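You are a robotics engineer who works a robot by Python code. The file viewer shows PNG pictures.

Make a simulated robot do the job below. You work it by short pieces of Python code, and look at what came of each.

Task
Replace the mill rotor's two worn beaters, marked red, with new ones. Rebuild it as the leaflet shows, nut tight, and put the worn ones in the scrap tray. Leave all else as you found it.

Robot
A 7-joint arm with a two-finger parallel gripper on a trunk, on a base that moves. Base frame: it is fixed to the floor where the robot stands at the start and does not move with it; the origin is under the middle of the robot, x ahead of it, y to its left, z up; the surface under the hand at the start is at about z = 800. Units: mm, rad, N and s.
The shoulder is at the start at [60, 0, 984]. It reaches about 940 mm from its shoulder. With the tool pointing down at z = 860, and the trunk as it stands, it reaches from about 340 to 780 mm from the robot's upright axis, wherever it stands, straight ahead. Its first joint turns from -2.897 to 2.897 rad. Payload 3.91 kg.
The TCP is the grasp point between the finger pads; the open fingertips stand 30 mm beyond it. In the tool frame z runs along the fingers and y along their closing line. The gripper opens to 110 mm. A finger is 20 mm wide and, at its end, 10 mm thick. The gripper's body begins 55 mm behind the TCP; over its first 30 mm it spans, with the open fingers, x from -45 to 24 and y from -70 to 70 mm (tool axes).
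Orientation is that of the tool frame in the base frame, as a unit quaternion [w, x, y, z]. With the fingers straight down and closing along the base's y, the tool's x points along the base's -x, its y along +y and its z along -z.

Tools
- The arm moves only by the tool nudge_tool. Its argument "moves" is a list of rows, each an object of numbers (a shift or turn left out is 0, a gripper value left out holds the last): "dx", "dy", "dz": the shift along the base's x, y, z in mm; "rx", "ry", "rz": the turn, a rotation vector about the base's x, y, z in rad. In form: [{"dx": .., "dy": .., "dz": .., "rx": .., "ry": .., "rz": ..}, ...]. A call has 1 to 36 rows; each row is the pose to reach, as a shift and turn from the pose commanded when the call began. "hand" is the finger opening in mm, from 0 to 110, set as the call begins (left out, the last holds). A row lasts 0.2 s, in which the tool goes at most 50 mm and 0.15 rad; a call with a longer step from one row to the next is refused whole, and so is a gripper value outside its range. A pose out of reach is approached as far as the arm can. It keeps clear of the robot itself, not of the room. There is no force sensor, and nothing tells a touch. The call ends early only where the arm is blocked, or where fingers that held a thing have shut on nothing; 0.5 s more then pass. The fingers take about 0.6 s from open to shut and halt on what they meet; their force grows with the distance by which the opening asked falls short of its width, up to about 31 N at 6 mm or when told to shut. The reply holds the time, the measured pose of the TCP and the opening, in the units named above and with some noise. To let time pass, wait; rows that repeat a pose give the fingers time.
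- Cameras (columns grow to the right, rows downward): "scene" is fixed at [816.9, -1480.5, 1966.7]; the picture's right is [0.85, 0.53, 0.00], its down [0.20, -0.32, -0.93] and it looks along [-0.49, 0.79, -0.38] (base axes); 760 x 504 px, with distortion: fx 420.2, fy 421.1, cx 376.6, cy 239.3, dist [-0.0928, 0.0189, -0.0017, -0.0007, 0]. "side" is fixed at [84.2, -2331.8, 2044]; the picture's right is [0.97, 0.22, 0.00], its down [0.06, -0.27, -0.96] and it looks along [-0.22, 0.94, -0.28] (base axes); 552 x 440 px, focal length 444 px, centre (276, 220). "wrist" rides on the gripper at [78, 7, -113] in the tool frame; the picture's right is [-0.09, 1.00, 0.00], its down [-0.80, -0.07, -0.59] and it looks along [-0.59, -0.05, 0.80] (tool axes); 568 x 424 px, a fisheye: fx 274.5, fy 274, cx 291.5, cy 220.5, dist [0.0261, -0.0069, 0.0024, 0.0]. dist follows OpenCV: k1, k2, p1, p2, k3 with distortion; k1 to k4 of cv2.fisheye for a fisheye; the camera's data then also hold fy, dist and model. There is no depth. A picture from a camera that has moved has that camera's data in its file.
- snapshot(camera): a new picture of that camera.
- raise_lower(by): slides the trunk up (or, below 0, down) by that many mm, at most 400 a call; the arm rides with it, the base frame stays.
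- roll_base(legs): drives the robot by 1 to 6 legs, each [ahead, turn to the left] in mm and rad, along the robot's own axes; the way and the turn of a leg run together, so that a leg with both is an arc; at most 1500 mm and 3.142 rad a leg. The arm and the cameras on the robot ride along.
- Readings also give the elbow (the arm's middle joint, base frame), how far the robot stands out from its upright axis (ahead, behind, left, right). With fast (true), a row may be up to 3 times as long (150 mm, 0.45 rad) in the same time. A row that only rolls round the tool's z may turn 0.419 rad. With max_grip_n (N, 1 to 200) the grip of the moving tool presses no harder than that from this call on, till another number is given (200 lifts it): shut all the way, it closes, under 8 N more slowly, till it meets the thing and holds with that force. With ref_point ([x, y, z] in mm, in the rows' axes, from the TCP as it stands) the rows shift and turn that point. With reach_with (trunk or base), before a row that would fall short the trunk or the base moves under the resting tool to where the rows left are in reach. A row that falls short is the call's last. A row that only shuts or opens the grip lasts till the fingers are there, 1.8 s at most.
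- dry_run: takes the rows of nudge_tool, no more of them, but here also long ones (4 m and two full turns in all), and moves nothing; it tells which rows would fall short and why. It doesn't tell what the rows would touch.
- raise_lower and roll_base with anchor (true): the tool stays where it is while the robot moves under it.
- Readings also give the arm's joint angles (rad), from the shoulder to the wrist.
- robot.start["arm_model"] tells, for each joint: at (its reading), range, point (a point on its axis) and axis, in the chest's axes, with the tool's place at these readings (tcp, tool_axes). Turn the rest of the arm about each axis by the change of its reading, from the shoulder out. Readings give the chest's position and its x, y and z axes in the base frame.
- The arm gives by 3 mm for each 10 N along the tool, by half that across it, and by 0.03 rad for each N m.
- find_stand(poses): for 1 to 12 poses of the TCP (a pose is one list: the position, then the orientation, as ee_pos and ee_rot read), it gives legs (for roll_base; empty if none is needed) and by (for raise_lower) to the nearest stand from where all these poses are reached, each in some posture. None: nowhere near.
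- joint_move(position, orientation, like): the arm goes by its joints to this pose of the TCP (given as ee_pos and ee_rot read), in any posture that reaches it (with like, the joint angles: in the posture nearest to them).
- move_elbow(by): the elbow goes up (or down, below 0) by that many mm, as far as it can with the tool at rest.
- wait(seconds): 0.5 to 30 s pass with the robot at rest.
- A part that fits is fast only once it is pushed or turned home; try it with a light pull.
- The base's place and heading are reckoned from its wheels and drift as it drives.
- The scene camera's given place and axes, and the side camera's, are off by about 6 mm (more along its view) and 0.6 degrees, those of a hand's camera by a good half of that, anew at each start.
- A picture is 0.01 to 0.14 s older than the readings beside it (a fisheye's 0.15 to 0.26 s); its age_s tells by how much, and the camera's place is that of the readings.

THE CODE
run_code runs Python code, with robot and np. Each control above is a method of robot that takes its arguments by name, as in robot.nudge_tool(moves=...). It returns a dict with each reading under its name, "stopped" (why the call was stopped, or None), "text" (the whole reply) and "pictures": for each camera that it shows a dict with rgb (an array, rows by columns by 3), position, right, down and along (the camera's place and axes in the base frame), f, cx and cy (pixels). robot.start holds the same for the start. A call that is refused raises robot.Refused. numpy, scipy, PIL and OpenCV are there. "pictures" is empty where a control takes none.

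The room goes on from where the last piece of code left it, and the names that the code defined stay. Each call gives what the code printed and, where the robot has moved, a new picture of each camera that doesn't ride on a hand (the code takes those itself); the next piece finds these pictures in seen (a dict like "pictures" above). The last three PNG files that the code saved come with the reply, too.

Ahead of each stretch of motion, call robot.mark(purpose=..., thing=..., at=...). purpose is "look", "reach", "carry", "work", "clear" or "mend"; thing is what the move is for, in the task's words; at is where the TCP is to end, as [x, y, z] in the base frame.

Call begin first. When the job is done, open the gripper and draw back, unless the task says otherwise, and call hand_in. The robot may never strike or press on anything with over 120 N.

Request:
begin()

```text
The code runs in /workdir/runs/start0.
time: 0.0
ee_pos: [460.3, 6.8, 1144.6]
ee_rot: [0.0, 0.0, 1.0, 0.0]
opening: 110.1
joint angles: [-0.131, 0.03, -0.12, 1.684, 0.003, 1.428, 0.01]
elbow: [110.8, 0.7, 1363.1]
trunk travel left (down, up): [-429.0, 181.0]
robot x, y, heading: [0.9, 0.2, 0.003]
stands out: [506.0, 250.0, 258.0, 258.0]
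chest position: [-0.5, -0.1, 983.9]
chest axes: [[1.0, 0.0, 0.0], [0.0, 1.0, -0.0001], [0.0, 0.0001, 1.0]]
at 0 s; pictures: scene, side
```

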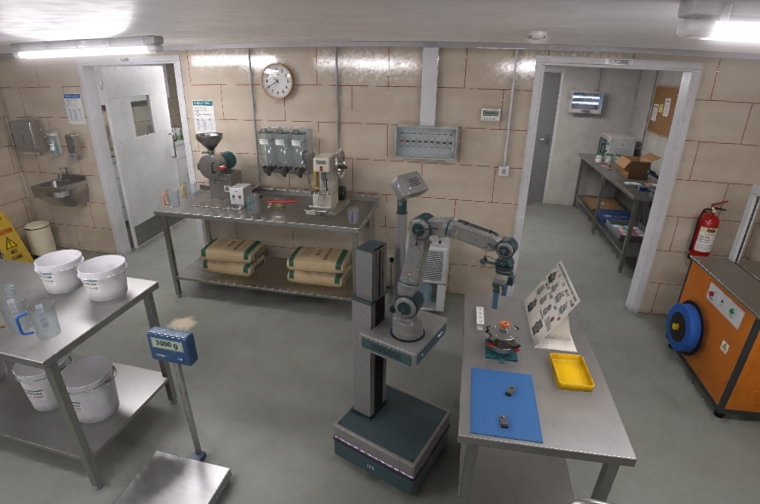

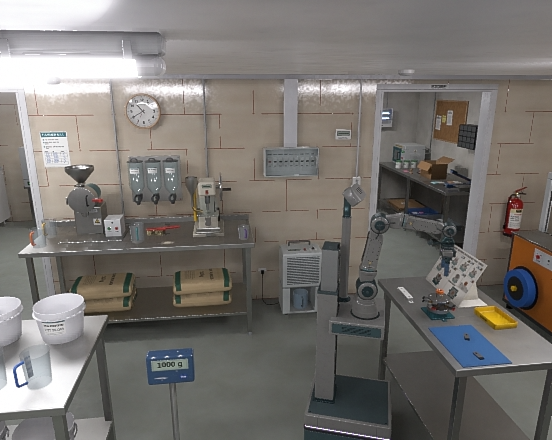

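```python
from PIL import Image
import cv2, json
print({k:v for k,v in robot.start.items() if k not in('pictures',)})
def save(rgb,name,box=None,s=1):
    im=Image.fromarray(np.asarray(rgb).astype(np.uint8))
    if box: im=im.crop(box)
    if s!=1: im=im.resize((int(im.width*s),int(im.height*s)),Image.LANCZOS)
    im.save(name)
w=robot.snapshot(camera='wrist')
print(w['text'])
p=w['pictures']['wrist']; print({k:v for k,v in p.items() if k!='rgb'})
save(p['rgb'],'w0.png',s=2)
sc=robot.start['pictures']['scene']
save(sc['rgb'],'s0.png',(440,230,660,470),4)
sd=robot.start['pictures']['side']
save(sd['rgb'],'d0.png',(370,200,552,400),5)
```

```text
{'stopped': None, 'text': 'time: 0.0\nee_pos: [460.3, 6.8, 1144.6]\nee_rot: [0.0, 0.0, 1.0, 0.0]\nopening: 110.1\njoint angles: [-0.131, 0.03, -0.12, 1.684, 0.003, 1.428, 0.01]\nelbow: [110.8, 0.7, 1363.1]\ntrunk travel left (down, up): [-429.0, 181.0]\nrobot x, y, heading: [0.9, 0.2, 0.003]\nstands out: [506.0, 250.0, 258.0, 258.0]\nchest position: [-0.5, -0.1, 983.9]\nchest axes: [[1.0, 0.0, 0.0], [0.0, 1.0, -0.0001], [0.0, 0.0001, 1.0]]', 'time': 0.0, 'ee_pos': [460.3, 6.8, 1144.6], 'ee_rot': [0.0, 0.0, 1.0, 0.0], 'opening': 110.1, 'joint angles': [-0.131, 0.03, -0.12, 1.684, 0.003, 1.428, 0.01], 'elbow': [110.8, 0.7, 1363.1], 'trunk travel left (down, up)': [-429.0, 181.0], 'robot x, y, heading': [0.9, 0.2, 0.003], 'stands out': [506.0, 250.0, 258.0, 258.0], 'chest position': [-0.5, -0.1, 983.9], 'chest axes': [[1.0, 0.0, 0.0], [0.0, 1.0, -0.0001], [0.0, 0.0001, 1.0]], 'arm_model': {'at': [-0.1309, 0.02932, -0.12008, 1.68477, 0.00349, 1.42785, 0.0103], 'range': [[-2.86234, 2.86234], [-1.46608, 2.05949], [-2.56563, 2.56563], [0.03491, 2.56563], [-2.86234, 2.86234], [-2.00713, 2.00713], [-3.00197, 3.00197]], 'point': [[60.0, -0.1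, -159.9], [60.0, -0.1, 0.1], [63.3, 0.4, 114.0], [108.8, 1.8, 378.8], [225.0, 3.1, 400.2], [460.6, 5.5, 366.3], [460.6, 5.5, 296.3]], 'axis': [[0.0, 0.0001, -1.0], [-0.1305, 0.9915, 0.0001], [0.029, 0.0037, 0.9996], [-0.0108, 0.9999, -0.0034], [0.9897, 0.0102, -0.1426], [-0.0103, 0.9999, 0.0001], [-0.0001, 0.0001, -1.0]], 'slides': [False, False, False, False, False, False, False], 'tcp': [460.5, 5.5, 161.3], 'tool_axes': [[-1.0, 0.0001, 0.0001], [0.0001, 1.0, 0.0001], [-0.0001, 0.0001, -1.0]]}}
taken
{'position': array([ 381.9,   12.7, 1259.7]), 'right': array([0.0883, 0.9961, 0.0019]), 'down': array([ 0.8005, -0.0722,  0.595 ]), 'along': array([ 0.5927, -0.051 , -0.8037]), 'f': 274.5, 'cx': 291.5, 'cy': 220.5, 'fy': 274.0, 'dist': array([ 0.0261, -0.0069,  0.0024,  0.    ]), 'model': 'fisheye', 'age_s': 0.221}
at 0 s; pictures: w0.png, s0.png, d0.png
```

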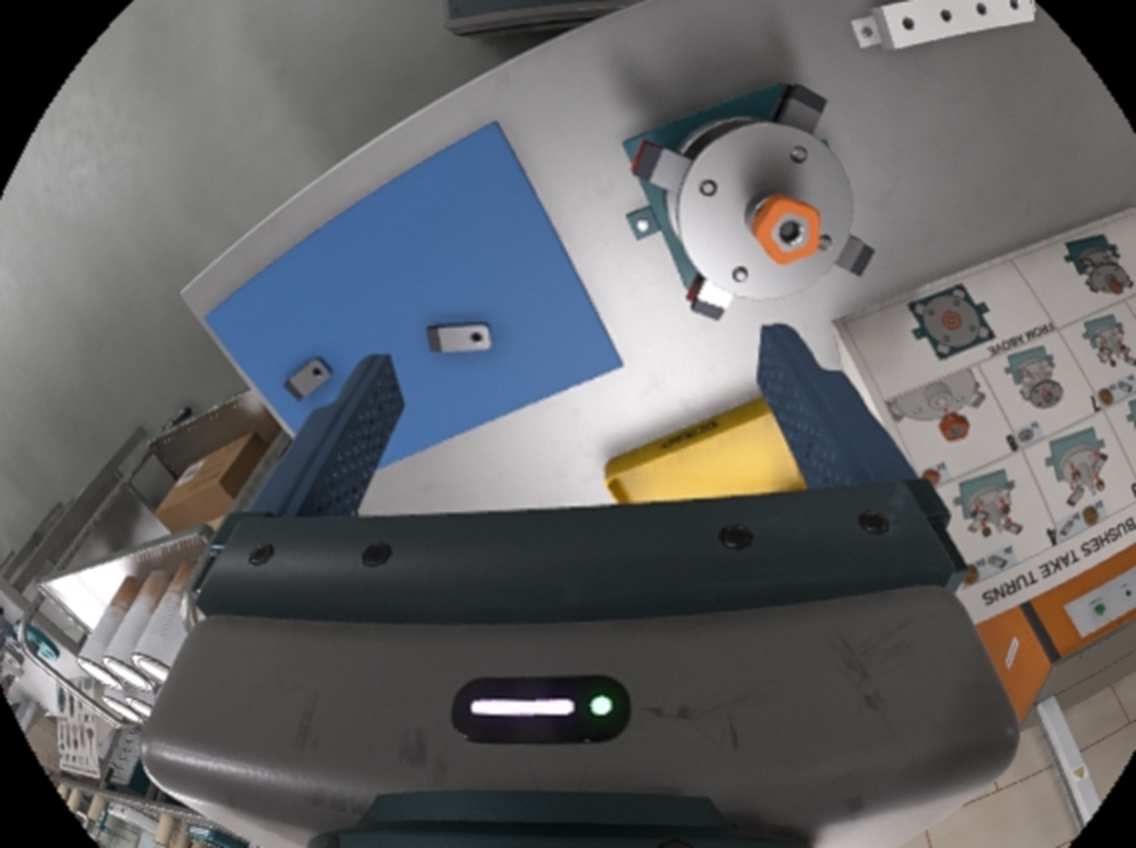

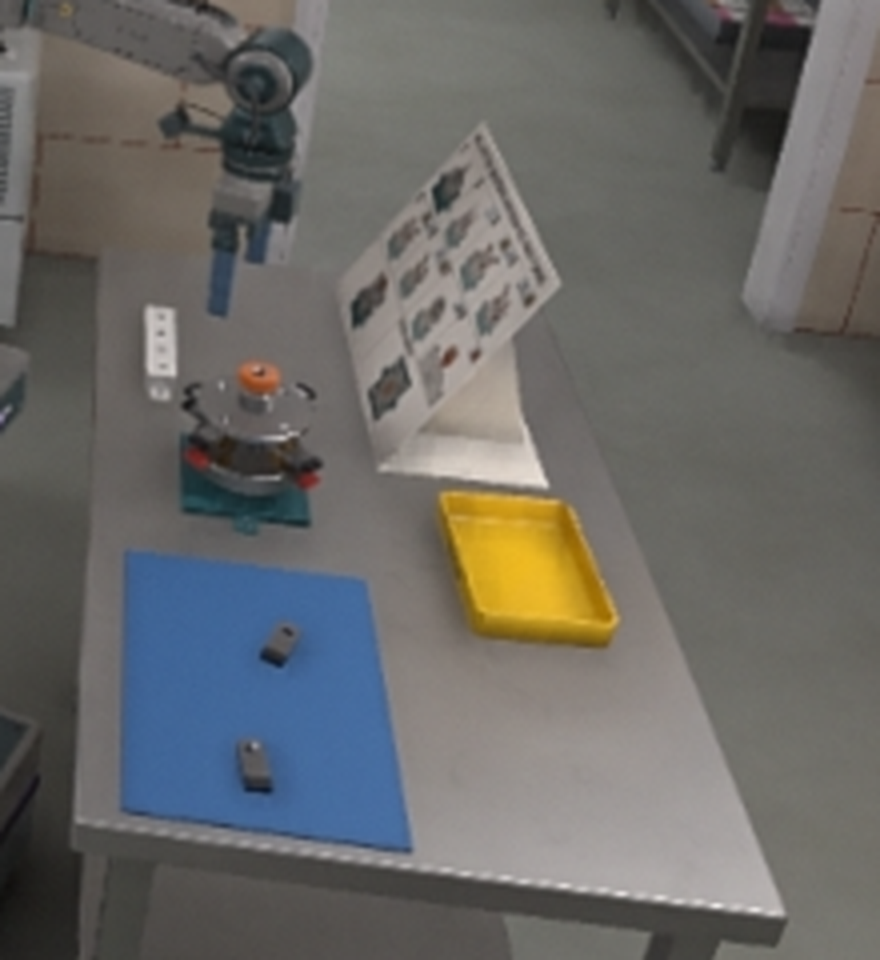

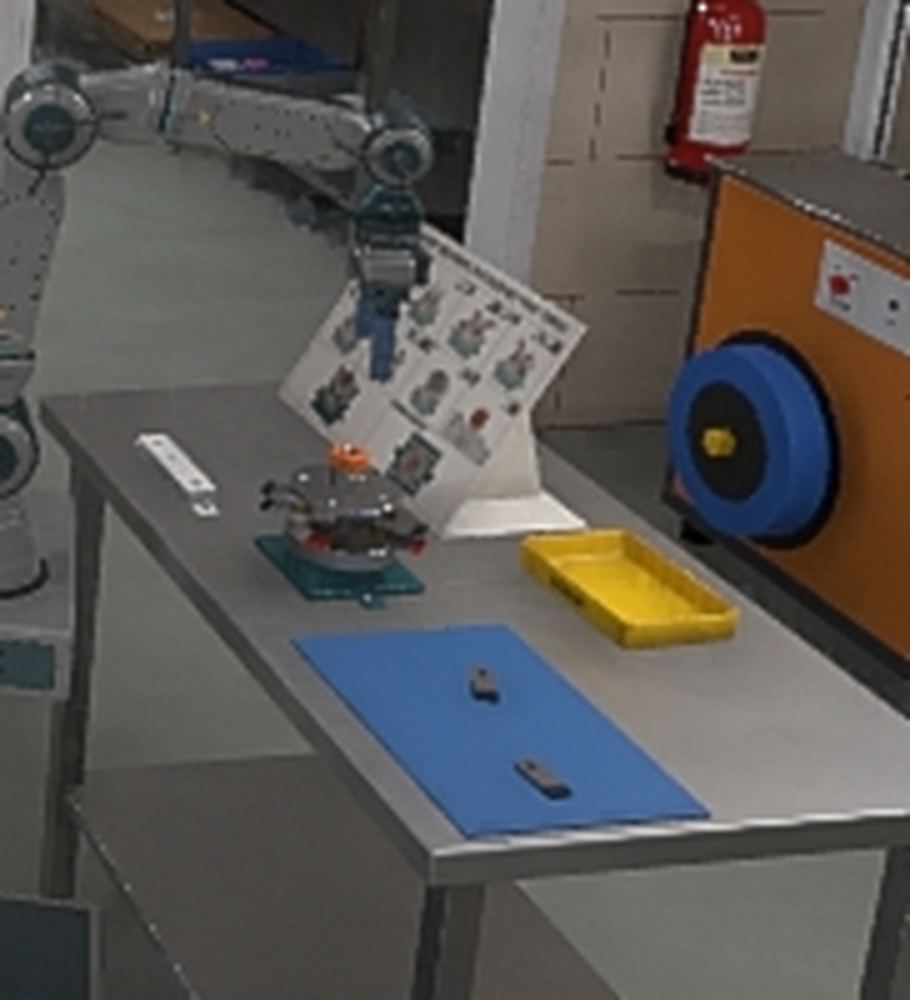

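```python
from scipy.spatial.transform import Rotation as Rot
def camR(c): return np.array([c['right'],c['down'],c['along']],float)
def project(c,P):
    P=np.asarray(P,float); sh=P.shape[:-1]
    q=(P.reshape(-1,3)-np.array(c['position']))@camR(c).T
    fx=c['f']; fy=c.get('fy',fx); d=c.get('dist')
    if c.get('model')=='fisheye':
        r=np.hypot(q[:,0],q[:,1]); th=np.arctan2(r,q[:,2])
        td=th*(1+d[0]*th**2+d[1]*th**4+d[2]*th**6+d[3]*th**8)
        s=td/np.maximum(r,1e-9); x=q[:,0]*s; y=q[:,1]*s
    else:
        x=q[:,0]/q[:,2]; y=q[:,1]/q[:,2]
        if d is not None:
            r2=x*x+y*y; k=1+d[0]*r2+d[1]*r2**2+d[4]*r2**3
            x,y=x*k+2*d[2]*x*y+d[3]*(r2+2*x*x), y*k+d[2]*(r2+2*y*y)+2*d[3]*x*y
    return np.stack([fx*x+c['cx'],fy*y+c['cy']],-1).reshape(sh+(2,))
def ray(c,uv):
    uv=np.asarray(uv,float); fx=c['f']; fy=c.get('fy',fx); d=c.get('dist')
    x=(uv[0]-c['cx'])/fx; y=(uv[1]-c['cy'])/fy
    if c.get('model')=='fisheye':
        td=np.hypot(x,y); th=td
        for i in range(20): th=td/(1+d[0]*th**2+d[1]*th**4+d[2]*th**6+d[3]*th**8)
        v=np.array([np.sin(th)*x/max(td,1e-9),np.sin(th)*y/max(td,1e-9),np.cos(th)])
    else:
        if d is not None:
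            x0,y0=x,y
            for i in range(30):
                r2=x*x+y*y; k=1+d[0]*r2+d[1]*r2**2+d[4]*r2**3
                x,y=(x0-2*d[2]*x*y-d[3]*(r2+2*x*x))/k,(y0-d[2]*(r2+2*y*y)-2*d[3]*x*y)/k
        v=np.array([x,y,1.]); v/=np.linalg.norm(v)
    v=camR(c).T@v
    return v/np.linalg.norm(v)
def onz(c,uv,z):
    v=ray(c,uv); o=np.array(c['position'],float); return o+v*(z-o[2])/v[2]
def tri(obs):
    A=np.zeros((3,3)); b=np.zeros(3)
    for c,uv in obs:
        v=ray(c,uv); o=np.array(c['position'],float); M=np.eye(3)-np.outer(v,v); A+=M; b+=M@o
    X=np.linalg.solve(A,b)
    return X,[np.round(project(c,X)-np.array(uv),1) for c,uv in obs]
def warp(c,P):
    uv=project(c,P).astype(np.float32)
    return cv2.remap(np.asarray(c['rgb']).astype(np.uint8),uv[...,0],uv[...,1],cv2.INTER_CUBIC)
def topview(c,z,x0,x1,y0,y1,s=2,grid=50,name=None):
    # up = +x, left = +y
    xs=x1-(np.arange(int((x1-x0)*s))+.5)/s; ys=y1-(np.arange(int((y1-y0)*s))+.5)/s
    X,Y=np.meshgrid(xs,ys,indexing='ij'); im=warp(c,np.stack([X,Y,np.full_like(X,z)],-1)).copy()
    if grid:
        ov=im.copy()
        for x in np.arange(np.ceil(x0/grid)*grid,x1,grid):
            r=int((x1-x)*s); cv2.line(ov,(0,r),(im.shape[1],r),(0,255,0),1)
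        for y in np.arange(np.ceil(y0/grid)*grid,y1,grid):
            k=int((y1-y)*s); cv2.line(ov,(k,0),(k,im.shape[0]),(0,255,0),1)
        im=cv2.addWeighted(im,.75,ov,.25,0)
        for x in np.arange(np.ceil(x0/grid)*grid,x1,grid):
            cv2.putText(im,'%d'%x,(2,int((x1-x)*s)-2),0,.4,(255,255,0),1)
        for y in np.arange(np.ceil(y0/grid)*grid,y1,grid):
            cv2.putText(im,'%d'%y,(int((y1-y)*s)+2,12),0,.4,(255,255,0),1)
    if name: save(im,name)
    return im
def snap(cam='wrist',n=1):
    ps=[robot.snapshot(camera=cam)['pictures'][cam] for i in range(n)]
    c=dict(ps[-1]); c['rgb']=np.mean([np.asarray(q['rgb'],float) for q in ps],0).round().astype(np.uint8)
    for k in('position','right','down','along'): c[k]=np.mean([q[k] for q in ps],0)
    return c
W0=snap('wrist',8); S0=snap('scene',8); D0=snap('side',8)
print({k:v for k,v in W0.items() if k!='rgb'})
print({k:v for k,v in S0.items() if k!='rgb'})
topview(W0,800,200,800,-500,450,1.3,50,'a.png')
save(W0['rgb'][::-1,::-1],'b.png',(0,90,280,400),4)
save(S0['rgb'],'c.png',(470,250,590,370),9)
```

```text
{'position': array([ 381.9,   12.7, 1259.7]), 'right': array([0.0883, 0.9961, 0.0019]), 'down': array([ 0.8005, -0.0722,  0.595 ]), 'along': array([ 0.5927, -0.051 , -0.8037]), 'f': 274.5, 'cx': 291.5, 'cy': 220.5, 'fy': 274.0, 'dist': array([ 0.0261, -0.0069,  0.0024,  0.    ]), 'model': 'fisheye', 'age_s': 0.221}
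{'position': array([  816.9, -1480.5,  1966.7]), 'right': array([0.8493, 0.5278, 0.    ]), 'down': array([ 0.2006, -0.3228, -0.925 ]), 'along': array([-0.4882,  0.7856, -0.3801]), 'f': 420.2, 'cx': 376.6, 'cy': 239.3, 'fy': 421.1, 'dist': array([-0.0928,  0.0189, -0.0017, -0.0007,  0.    ]), 'model': 'radial', 'age_s': 0.062}
at 0 s; pictures: a.png, b.png, c.png
```

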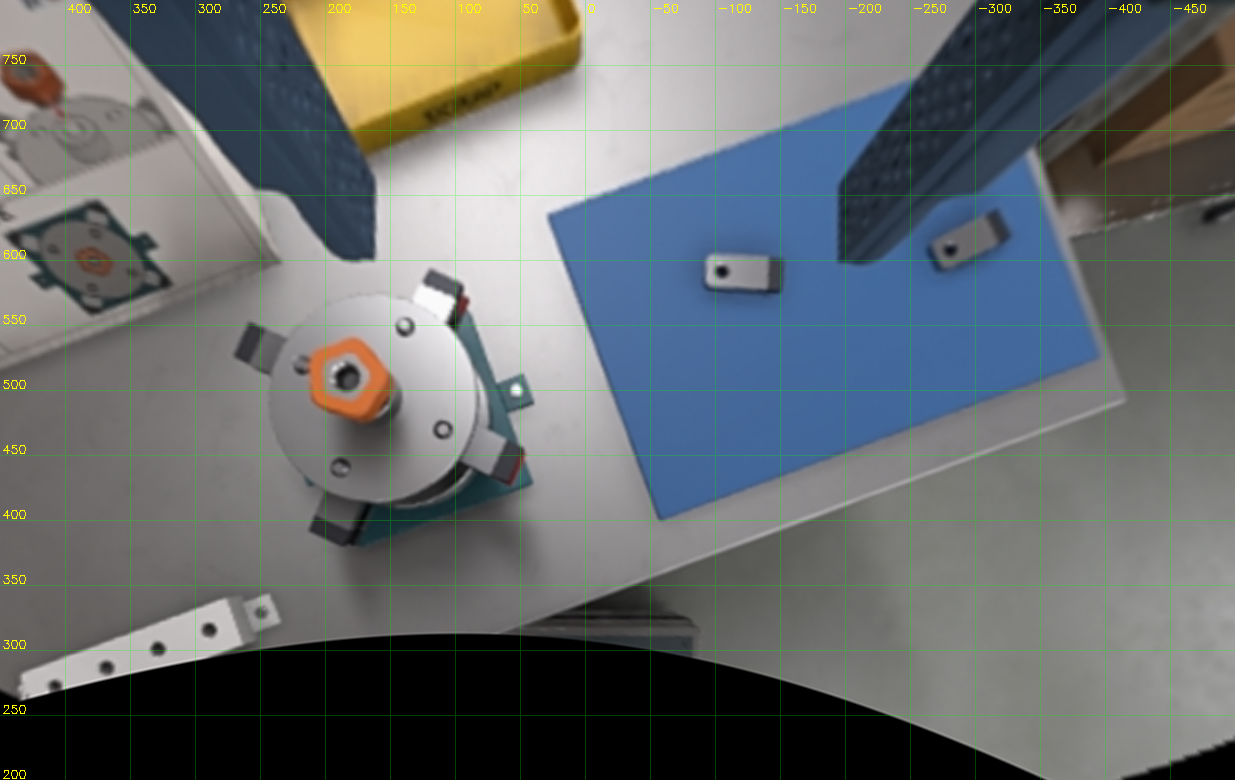

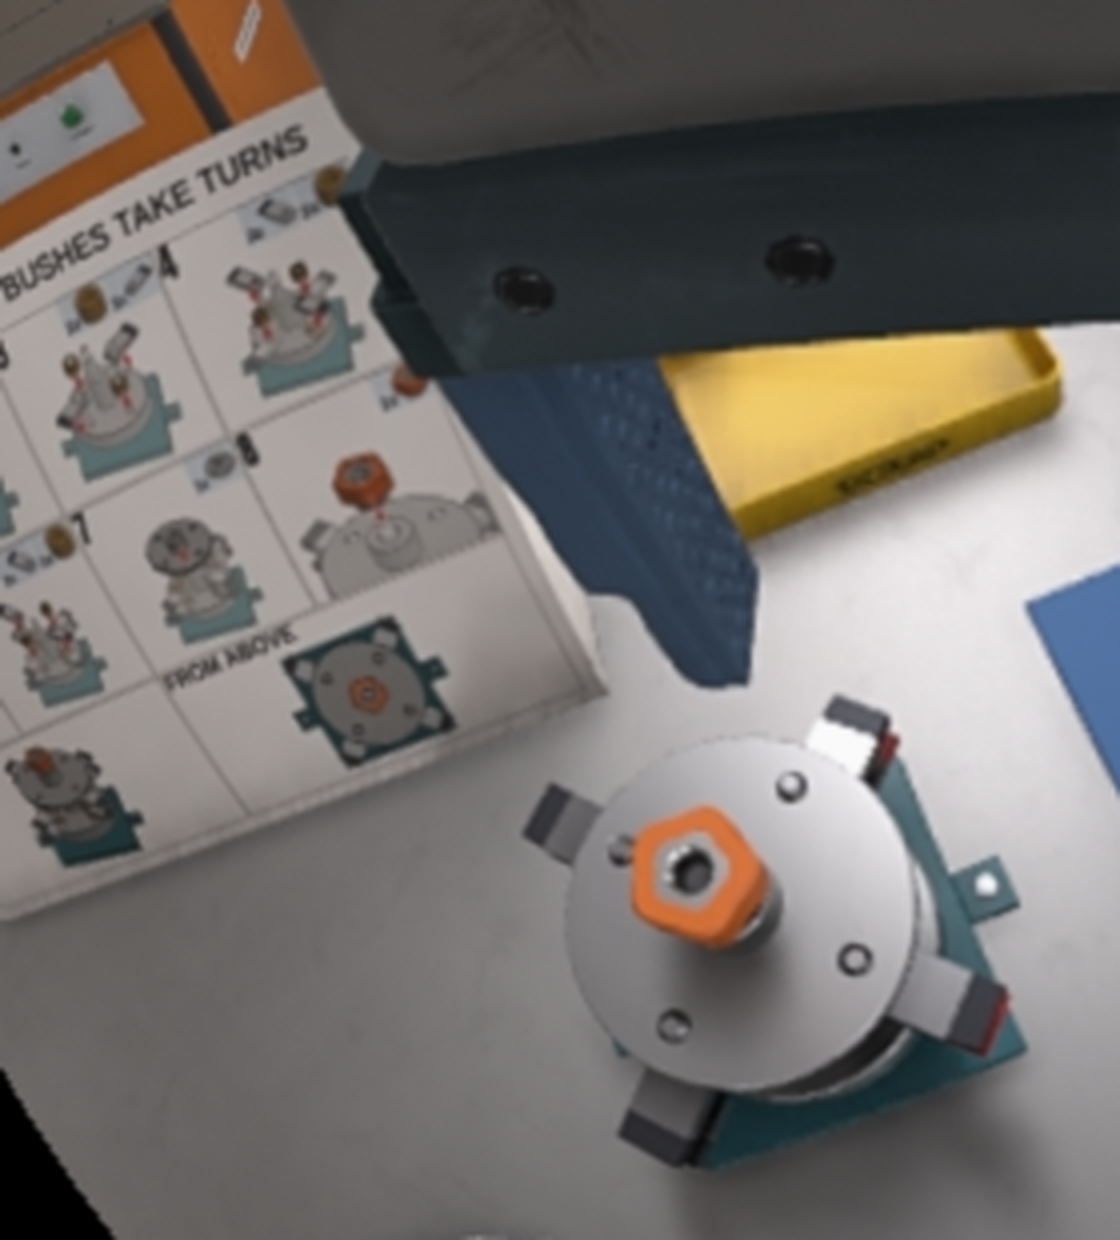

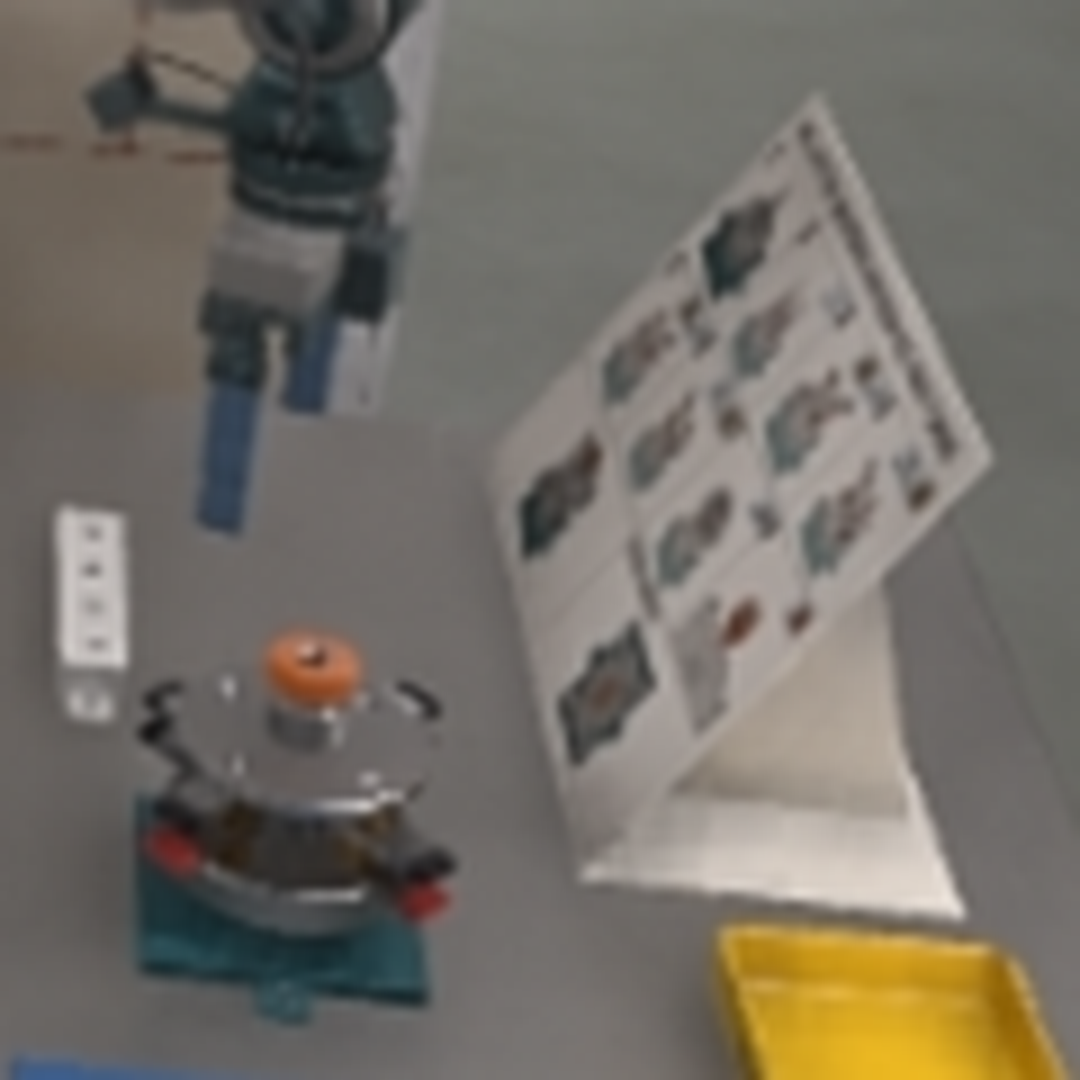

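```python
def bs(u,v): return (470+u/9-.5,250+v/9-.5)
def bd(u,v): return (370+u/5-.5,200+v/5-.5)
def bw(u,v): return (u/2-.5,v/2-.5)
print('nut top',tri([(S0,bs(314,655)),(D0,bd(349,450)),(W0,bw(789,231))]))
print('leaf TL',tri([(S0,bs(818,92)),(D0,bd(412,215))]))
print('leaf TR',tri([(S0,bs(993,460)),(D0,bd(588,327))]))
print('leaf BR',tri([(S0,bs(582,878)),(D0,bd(437,535)),(W0,bw(833,321))]))
print('leaf BL',tri([(S0,bs(485,470)),(D0,bd(277,392))]))
def b4(u,v): return (440+u/4-.5,230+v/4-.5)
print('mat c1',tri([(S0,b4(126,550)),(D0,bd(291,639)),(W0,bw(497,122))]))
print('mat c2',tri([(S0,b4(365,578)),(D0,bd(502,624)),(W0,bw(622,365))]))
print('mat c3',tri([(S0,b4(122,810)),(D0,bd(467,837)),(W0,bw(205,319))]))
print('mat c4',tri([(S0,b4(411,851)),(D0,bd(711,815))]))
for n,a,b in[('t1',(440,493),(520,537)),('t2',(570,499),(625,531)),('t3',(617,622),(738,610)),('t4',(477,615),(628,623))]:
    print(n,tri([(S0,b4(*a)),(D0,bd(*b))]), onz(S0,b4(*a),828))
print('pinA',tri([(S0,bs(236,768)),(W0,bw(709,187))]))
print('pinB',tri([(S0,bs(370,778)),(W0,bw(740,274))]))
print('redA',tri([(S0,bs(172,850)),(W0,bw(638,157))]))
print('redB',tri([(S0,bs(425,902)),(W0,bw(700,302))]))
save(D0['rgb'],'a.png',(410,270,470,330),16)
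save(S0['rgb'],'b.png',(478,312,528,368),18)
```

```text
nut top (array([472.13666945, 128.28986692, 949.12906883]), [array([-1. , -2.5]), array([0.3, 2. ]), array([0.8, 3.8])])
leaf TL (array([ 602.14648005,  664.84381387, 1064.78996582]), [array([-0.2, -1.4]), array([0.4, 1.1])])
leaf TR (array([ 746.81516573,  288.47275793, 1060.94325425]), [array([-0.7, -2.8]), array([0.9, 2. ])])
leaf BR (array([600.80481041, 235.62170356, 800.03739081]), [array([-0.9, -3.1]), array([0.8, 2.4]), array([0.1, 1.3])])
leaf BL (array([453.87441976, 622.59567048, 802.39776073]), [array([-0.6, -3.1]), array([1. , 2.4])])
mat c1 (array([403.8050366 , -57.2104117 , 805.15570349]), [array([-0.3, -2.4]), array([0. , 1.7]), array([-0.2,  2.2])])
mat c2 (array([634.86893259,  27.62932231, 804.14681663]), [array([-0.7, -2.5]), array([0.5, 2. ]), array([0.2, 1.7])])
mat c3 (array([ 528.4110753 , -394.44820951,  804.10437965]), [array([ 0.1, -2.3]), array([-0.2,  1.8]), array([-0.3,  1.6])])
mat c4 (array([ 757.82267649, -329.00078517,  819.7930961 ]), [array([-1. , -2.7]), array([1.4, 1.7])])
t1 (array([677.20174059, 161.87514272, 844.94631599]), [array([-0.9, -3.2]), array([1.3, 2.2])]) [683.3560797  165.26035554 828.        ]
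t2 (array([805.48950324, 236.83985548, 832.52020551]), [array([-0.8, -2.5]), array([1.1, 1.8])]) [811.29665524 225.98192917 828.        ]
t3 (array([873.26821099,  33.24198527, 847.14824323]), [array([-1.3, -3.3]), array([1.6, 2.2])]) [881.25512351  40.63673382 828.        ]
t4 (array([749.82938139, -27.91626599, 849.58357116]), [array([-1.1, -3.3]), array([1.5, 2.2])]) [756.18970762 -17.8003549  828.        ]
pinA (array([454.26298364,  92.65151374, 884.72282882]), [array([-0.5,  0.1]), array([0.6, 1.2])])
pinB (array([516.18364467, 114.10934048, 888.21791524]), [array([-0.,  0.]), array([0.1, 0. ])])
redA (array([437.13242966,  48.45995157, 857.75558227]), [array([-1.,  0.]), array([1.2, 2.6])])
redB (array([555.44167641,  93.31900082, 842.91922332]), [array([0., 0.]), array([-0. , -0.1])])
at 0 s; pictures: a.png, b.png
```

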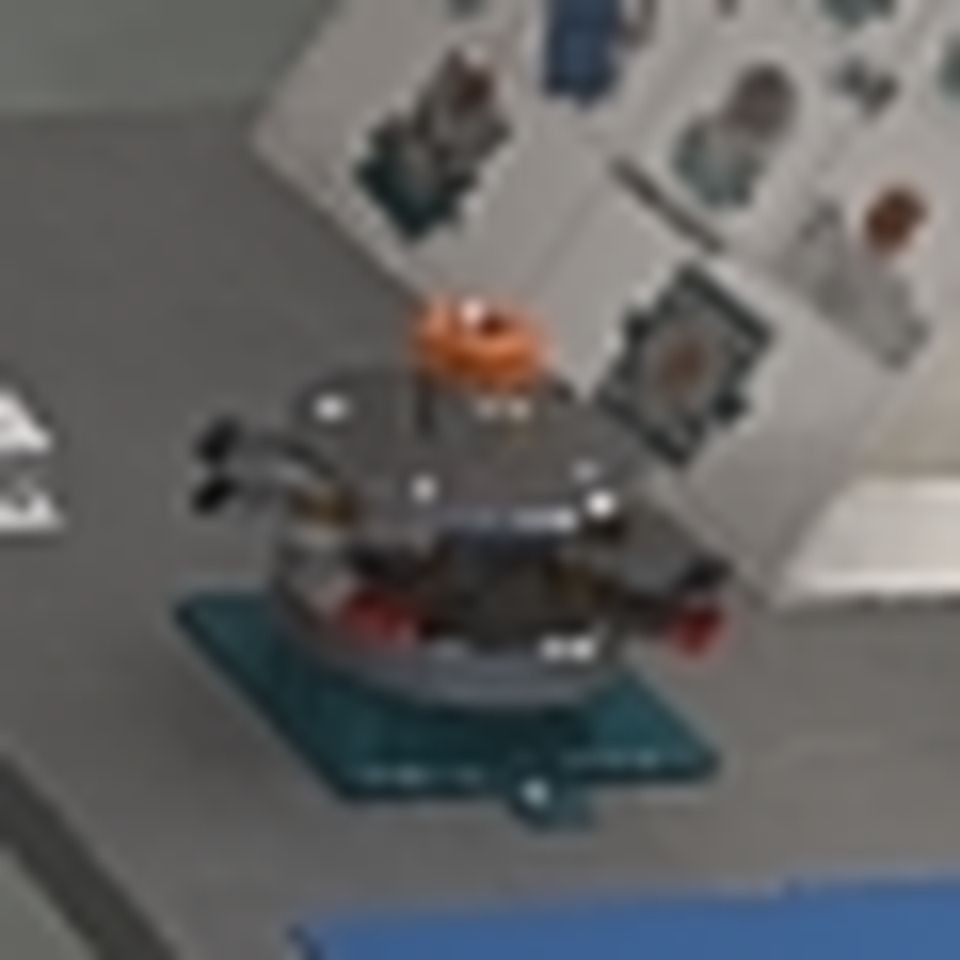

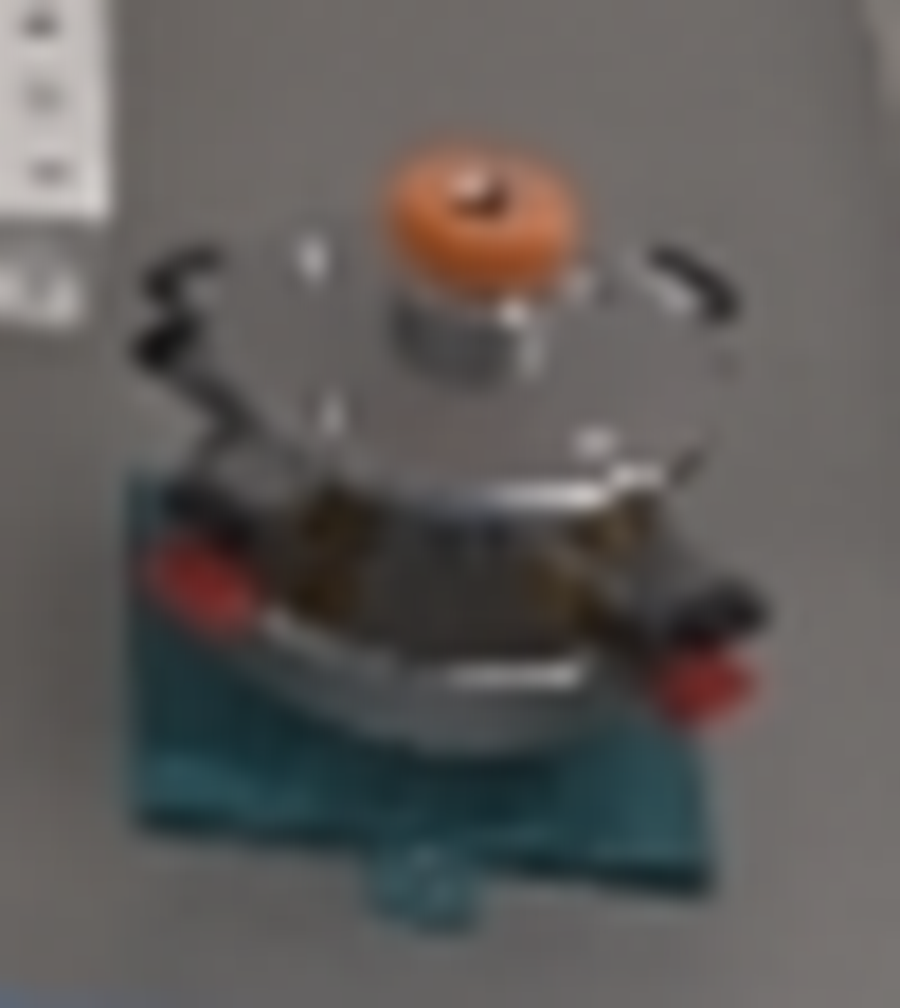

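```python
from scipy.spatial.transform import Slerp
R0=Rot.from_matrix(np.diag([-1.,1,-1]))
def ori(yaw,tilt=0): return Rot.from_euler('z',yaw,degrees=True)*Rot.from_euler('y',-tilt,degrees=True)*R0
def q2R(q): return Rot.from_quat([q[1],q[2],q[3],q[0]])
def R2q(R):
    q=R.as_quat(); return [float(q[3]),float(q[0]),float(q[1]),float(q[2])]
# state: x,y,z,yaw(deg),tilt(deg)
CMD=np.array([460.3,6.3,1145.0,0,0.])
def full(w):
    w=list(w); return np.array(w+[0]*(5-len(w)),float)
def plan(wps,v=42,w=7.5,blend=30,start=None,vend=None,vstart=None):
    pts=[np.array(CMD if start is None else start,float)]+[full(x) for x in wps]
    def cost(a,b): return max(np.linalg.norm(a[:3]-b[:3])/v,np.hypot(a[3]-b[3],a[4]-b[4])/w)
    bl=blend if hasattr(blend,'__len__') else [blend]*(len(pts)-2)
    dense=[pts[0]]
    def line(b):
        a=dense[-1]
        for t in np.linspace(0,1,61)[1:]: dense.append(a+(b-a)*t)
    for i in range(1,len(pts)-1):
        a,b,c=pts[i-1:i+2]; la=np.linalg.norm((a-b)[:3]); lc=np.linalg.norm((c-b)[:3])
        fa=min(bl[i-1]/max(la,1e-6),.5 if i>1 else .95); fc=min(bl[i-1]/max(lc,1e-6),.5 if i<len(pts)-2 else .95)
        p=b+(a-b)*fa; q=b+(c-b)*fc; line(p)
        for t in np.linspace(0,1,31)[1:]: dense.append((1-t)**2*p+2*t*(1-t)*b+t*t*q)
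    line(pts[-1]); dense=np.array(dense)
    ds=np.array([cost(dense[i],dense[i+1]) for i in range(len(dense)-1)])+1e-9
    s=np.r_[0,np.cumsum(ds)]; sm=(s[1:]+s[:-1])/2
    v0=.25 if vstart is None else vstart; v1=.15 if vend is None else vend
    sp=np.minimum(1,np.minimum(np.sqrt(v0**2+.7*sm),np.sqrt(v1**2+.5*(s[-1]-sm))))
    t=np.r_[0,np.cumsum(ds/sp)]; n=max(1,int(np.ceil(t[-1])))
    ts=np.linspace(0,t[-1],n+1)[1:]
    return np.stack([np.interp(ts,t,dense[:,k]) for k in range(5)],1)
def torows(path,base=None):
    b=CMD if base is None else base; Rb=ori(b[3],b[4]); rows=[]
    for p in path:
        d=p[:3]-b[:3]
        if abs(p[4])<1e-9 and abs(b[4])<1e-9: rv=np.array([0,0,np.radians(p[3]-b[3])])
        else: rv=(ori(p[3],p[4])*Rb.inv()).as_rotvec()
        rows.append(dict(dx=float(d[0]),dy=float(d[1]),dz=float(d[2]),rx=float(rv[0]),ry=float(rv[1]),rz=float(rv[2])))
    return rows
LAST=robot.start; LOG=[]
def report(r):
    R=q2R(r['ee_rot']); e=(R*ori(CMD[3],CMD[4]).inv()).as_rotvec()
    print('t',r['time'],'stop',r['stopped'],'| cmd',np.round(CMD,1),'| err',np.round(np.array(r['ee_pos'])-CMD[:3],1),'rot err deg',np.round(np.degrees(e),2),'| open',r['opening'],'| q',r['joint angles'],'chest',r['chest position'])
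def runpath(path,**kw):
    global CMD,LAST
    r=robot.nudge_tool(moves=torows(path),**kw); CMD=np.array(path[-1],float); LAST=r; LOG.append((CMD.copy(),{k:v for k,v in r.items() if k!='pictures'})); report(r)
    if r['stopped']: print(r['text'])
    return r
def go(wps,v=42,w=7.5,blend=30,vend=None,vstart=None,**kw):
    return runpath(plan(wps,v,w,blend,vend=vend,vstart=vstart),**kw)
def grip(hand,n=1,**kw): return runpath([CMD.copy()]*n,hand=hand,**kw)
tgt=[505,415,1095,20,38]
pth=plan([tgt]); print(len(pth))
print(robot.dry_run(moves=torows(pth))['text'])
# predicted view
def camat(st):
    R=ori(st[3],st[4]); c=dict(W0); c['position']=np.array(st[:3])+R.apply([78,7,-113])
    for k in('right','down','along'): c[k]=(R*R0.inv()).apply(W0[k])
    return c
LC=np.array([[602,665,1064],[747,288,1061],[601,236,800],[454,622,802]])
print(project(camat(tgt),LC))
```

```text
13
every row is in reach
[[458.93625334 218.95784575]
 [148.14955284 240.1801019 ]
 [127.79843407  18.5268245 ]
 [446.70098923 -12.88704337]]
at 0 s; pictures: scene, side
```

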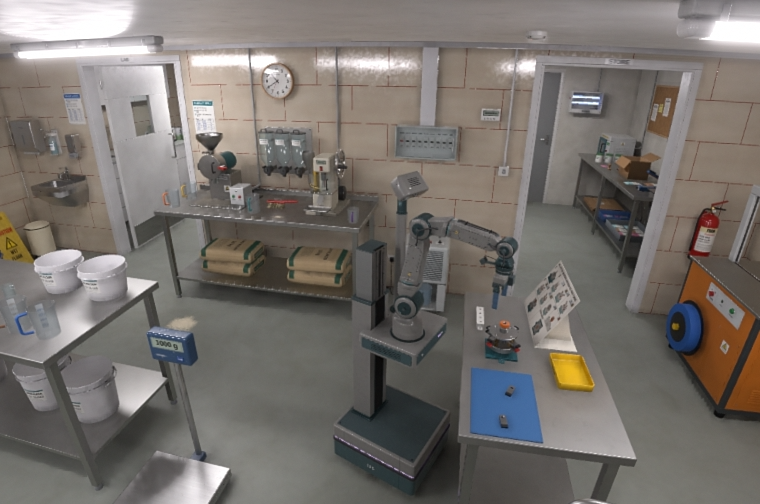

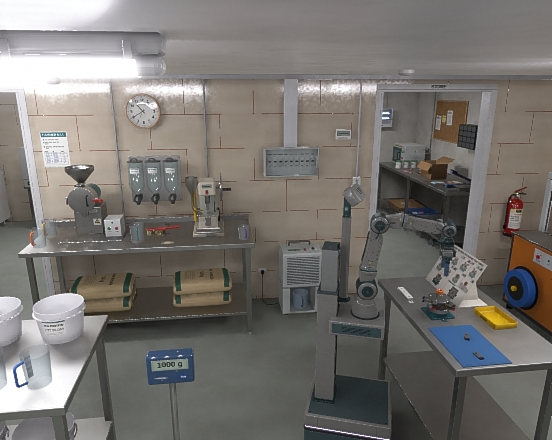

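```python
for tgt in ([450,390,1090,20,42],[440,380,1070,20,45],[430,370,1060,20,48],[440,340,1090,25,42],[420,330,1080,20,44],[410,360,1060,10,48]):
    c=camat(tgt); print(tgt,np.round(project(c,LC)).tolist(),np.round(project(c,[[472,128,850],[472,128,950],[400,170,850]])).tolist(),np.round(np.linalg.norm(c['position']-LC.mean(0))))
```

```text
[450, 390, 1090, 20, 42] [[441.0, 222.0], [171.0, 240.0], [143.0, 38.0], [441.0, 11.0]] [[30.0, -5.0], [-15.0, 64.0], [44.0, -71.0]] 353.0
[440, 380, 1070, 20, 45] [[442.0, 228.0], [178.0, 245.0], [144.0, 43.0], [449.0, 18.0]] [[24.0, 7.0], [-17.0, 86.0], [35.0, -61.0]] 351.0
[430, 370, 1060, 20, 48] [[441.0, 226.0], [185.0, 243.0], [147.0, 43.0], [454.0, 20.0]] [[23.0, 13.0], [-13.0, 99.0], [32.0, -55.0]] 357.0
[440, 340, 1090, 25, 42] [[439.0, 227.0], [186.0, 240.0], [168.0, 38.0], [449.0, 38.0]] [[64.0, -20.0], [19.0, 47.0], [96.0, -88.0]] 379.0
[420, 330, 1080, 20, 44] [[452.0, 225.0], [210.0, 242.0], [182.0, 50.0], [460.0, 37.0]] [[75.0, 8.0], [40.0, 80.0], [97.0, -57.0]] 391.0
[410, 360, 1060, 10, 48] [[473.0, 222.0], [227.0, 241.0], [180.0, 60.0], [474.0, 13.0]] [[62.0, 44.0], [39.0, 123.0], [61.0, -12.0]] 374.0
at 0 s; pictures: none, as the robot has not moved
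```

```python
tgt=[440,385,1095,18,47]
c=camat(tgt); print(np.round(project(c,LC)).tolist())
robot.mark(purpose='look',thing='leaflet',at=tgt[:3])
r=go([tgt])
W1=snap('wrist',10)
save(W1['rgb'][::-1,::-1],'a.png',s=2)
def leaf(c,name,s=3.2):
    u=np.linspace(-.04,1.04,int(440*s))[None,:,None]; v=np.linspace(-.04,1.04,int(330*s))[:,None,None]
    P=(LC[0]*(1-u)+LC[1]*u)*(1-v)+(LC[3]*(1-u)+LC[2]*u)*v
    im=warp(c,P).astype(float); im=im+1.0*(im-cv2.GaussianBlur(im,(0,0),4)); save(np.clip(im*1.2,0,255),name)
leaf(W1,'b.png')
```

```text
[[444.0, 204.0], [181.0, 223.0], [146.0, 27.0], [446.0, -5.0]]
t 3.0 stop None | cmd [ 440.  385. 1095.   18.   47.] | err [-0.2 -1.7 -0.4] rot err deg [-0.14  0.18  0.15] | open 110.1 | q [-0.606, 0.129, 0.384, 1.909, -0.962, 0.637, 1.318] chest [-0.5, 0.0, 983.9]
at 3 s; pictures: scene, side, a.png, b.png
```

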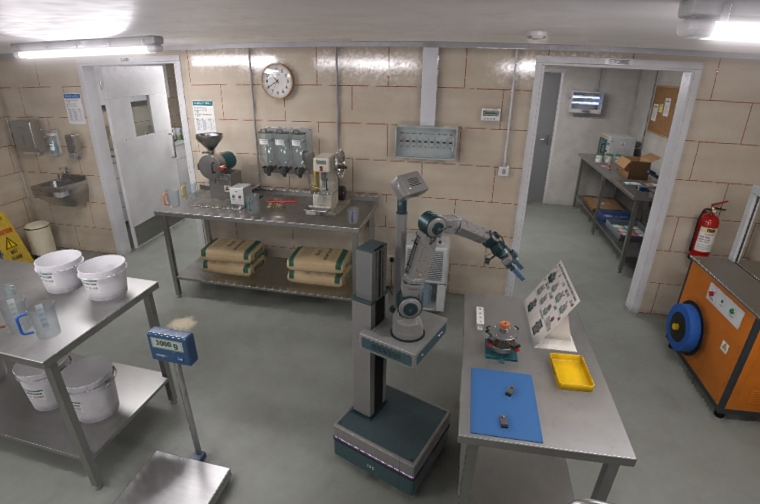

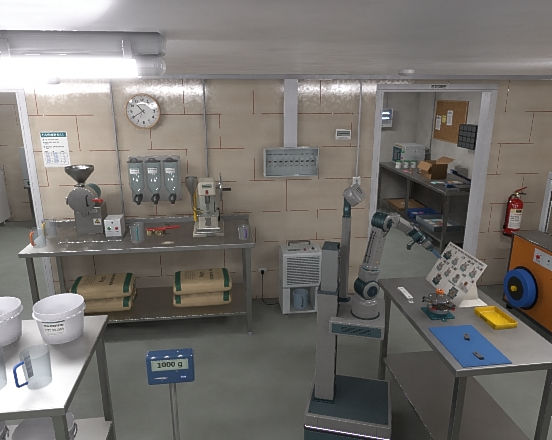

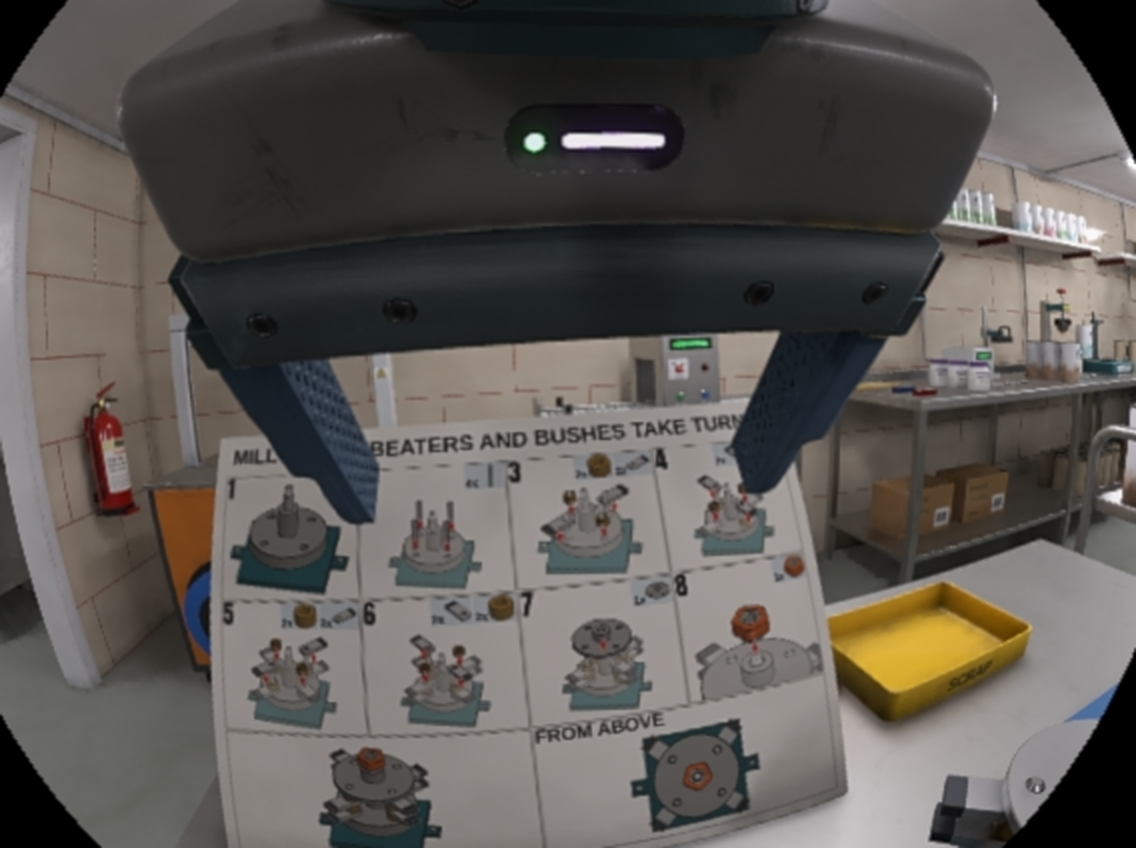

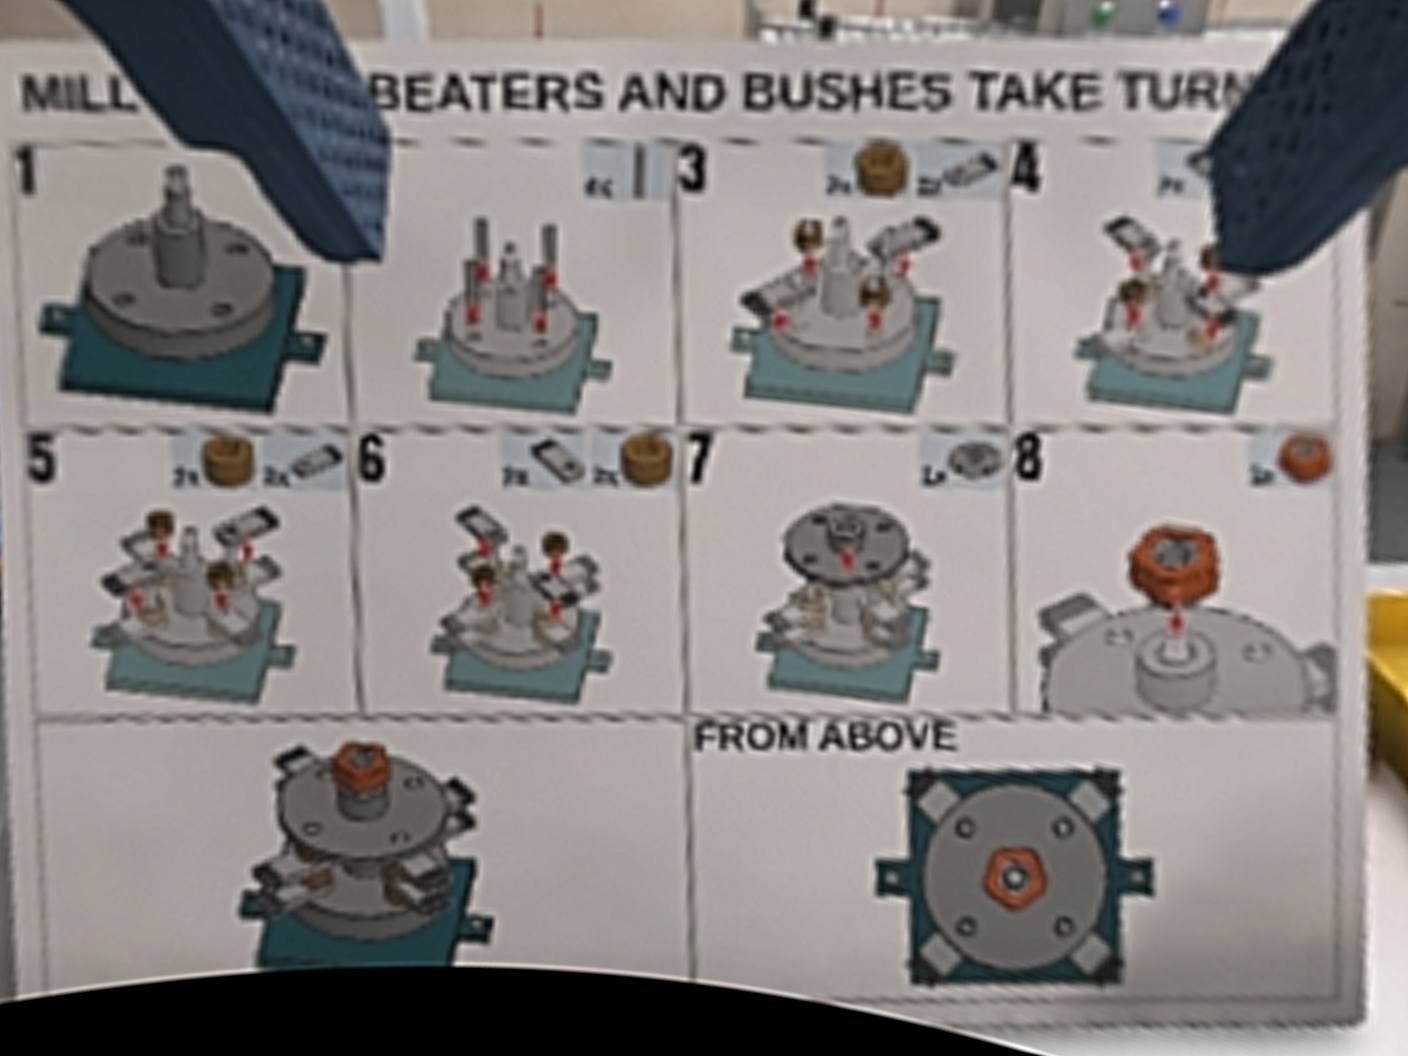

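```python
print(LAST['text'])
R=q2R(LAST['ee_rot']); print(R.inv().apply(W1['position']-np.array(LAST['ee_pos'])), R.inv().apply(camR(W1)))
R=ori(CMD[3],CMD[4]); print(R.inv().apply(W1['position']-CMD[:3]), R.inv().apply(camR(W1)))
print(R0.inv().apply(camR(W0)))
a=robot.snapshot(camera='wrist'); b=robot.snapshot(camera='wrist')
print(a.keys(), np.std(a['pictures']['wrist']['rgb'].astype(float)-b['pictures']['wrist']['rgb']), a['pictures']['wrist']['position'],b['pictures']['wrist']['position'])
def fl(u,v,s=2): return (567-(u/s-.5),423-(v/s-.5))
print('leaf BR',tri([(W1,fl(848,792)),(W0,bw(833,321))]))
print('mat c2',tri([(W1,fl(1066,718)),(W0,bw(622,365))]))
print('pin C',tri([(W1,fl(1036,785)),(W0,bw(824,242))]))
topview(W0,940,400,540,50,200,7,10,'a.png')
```

```text
time: 3.0
ee_pos: [439.8, 383.3, 1094.6]
ee_rot: [0.392, -0.145, 0.906, 0.062]
opening: 110.1
joint angles: [-0.606, 0.129, 0.384, 1.909, -0.962, 0.637, 1.318]
elbow: [121.4, 58.7, 1355.4]
joints allow a turn about the tool's z of: [1.745, -4.363]
trunk travel left (down, up): [-429.0, 181.0]
robot x, y, heading: [0.9, 0.2, 0.003]
stands out: [487.0, 250.0, 456.0, 258.0]
chest position: [-0.5, 0.0, 983.9]
chest axes: [[1.0, 0.0, 0.0], [0.0, 1.0, -0.0002], [0.0, 0.0002, 1.0]]
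[  76.75551373   10.37688782 -112.36953017] [[-8.92248014e-02  9.96095147e-01  7.16138283e-04]
 [-8.00823316e-01 -7.12452295e-02 -5.94653272e-01]
 [-5.92238921e-01 -5.37067270e-02  8.03992760e-01]]
[  77.13516862    8.49242506 -112.92269249] [[-8.64407584e-02  9.96340863e-01  2.75200502e-05]
 [-8.03283410e-01 -6.96144574e-02 -5.91520051e-01]
 [-5.89312828e-01 -5.12291317e-02  8.06301232e-01]]
[[-0.0883  0.9961 -0.0019]
 [-0.8005 -0.0722 -0.595 ]
 [-0.5927 -0.051   0.8037]]
dict_keys(['stopped', 'text', 'taken', 'pictures']) 1.8957237146726629 [ 308.8  351.3 1115.6] [ 308.8  351.3 1115.6]
leaf BR (array([597.13297005, 234.03737212, 802.63283317]), [array([-0.2, -0.3]), array([0.1, 0.2])])
mat c2 (array([631.02190349,  28.22744982, 808.81720488]), [array([-0.8, -1.1]), array([0.6, 1.1])])
pin C (array([489.08313516, 171.82254232, 902.02480374]), [array([-0.5, -0.7]), array([0.3, 0.6])])
at 3 s; pictures: a.png
```

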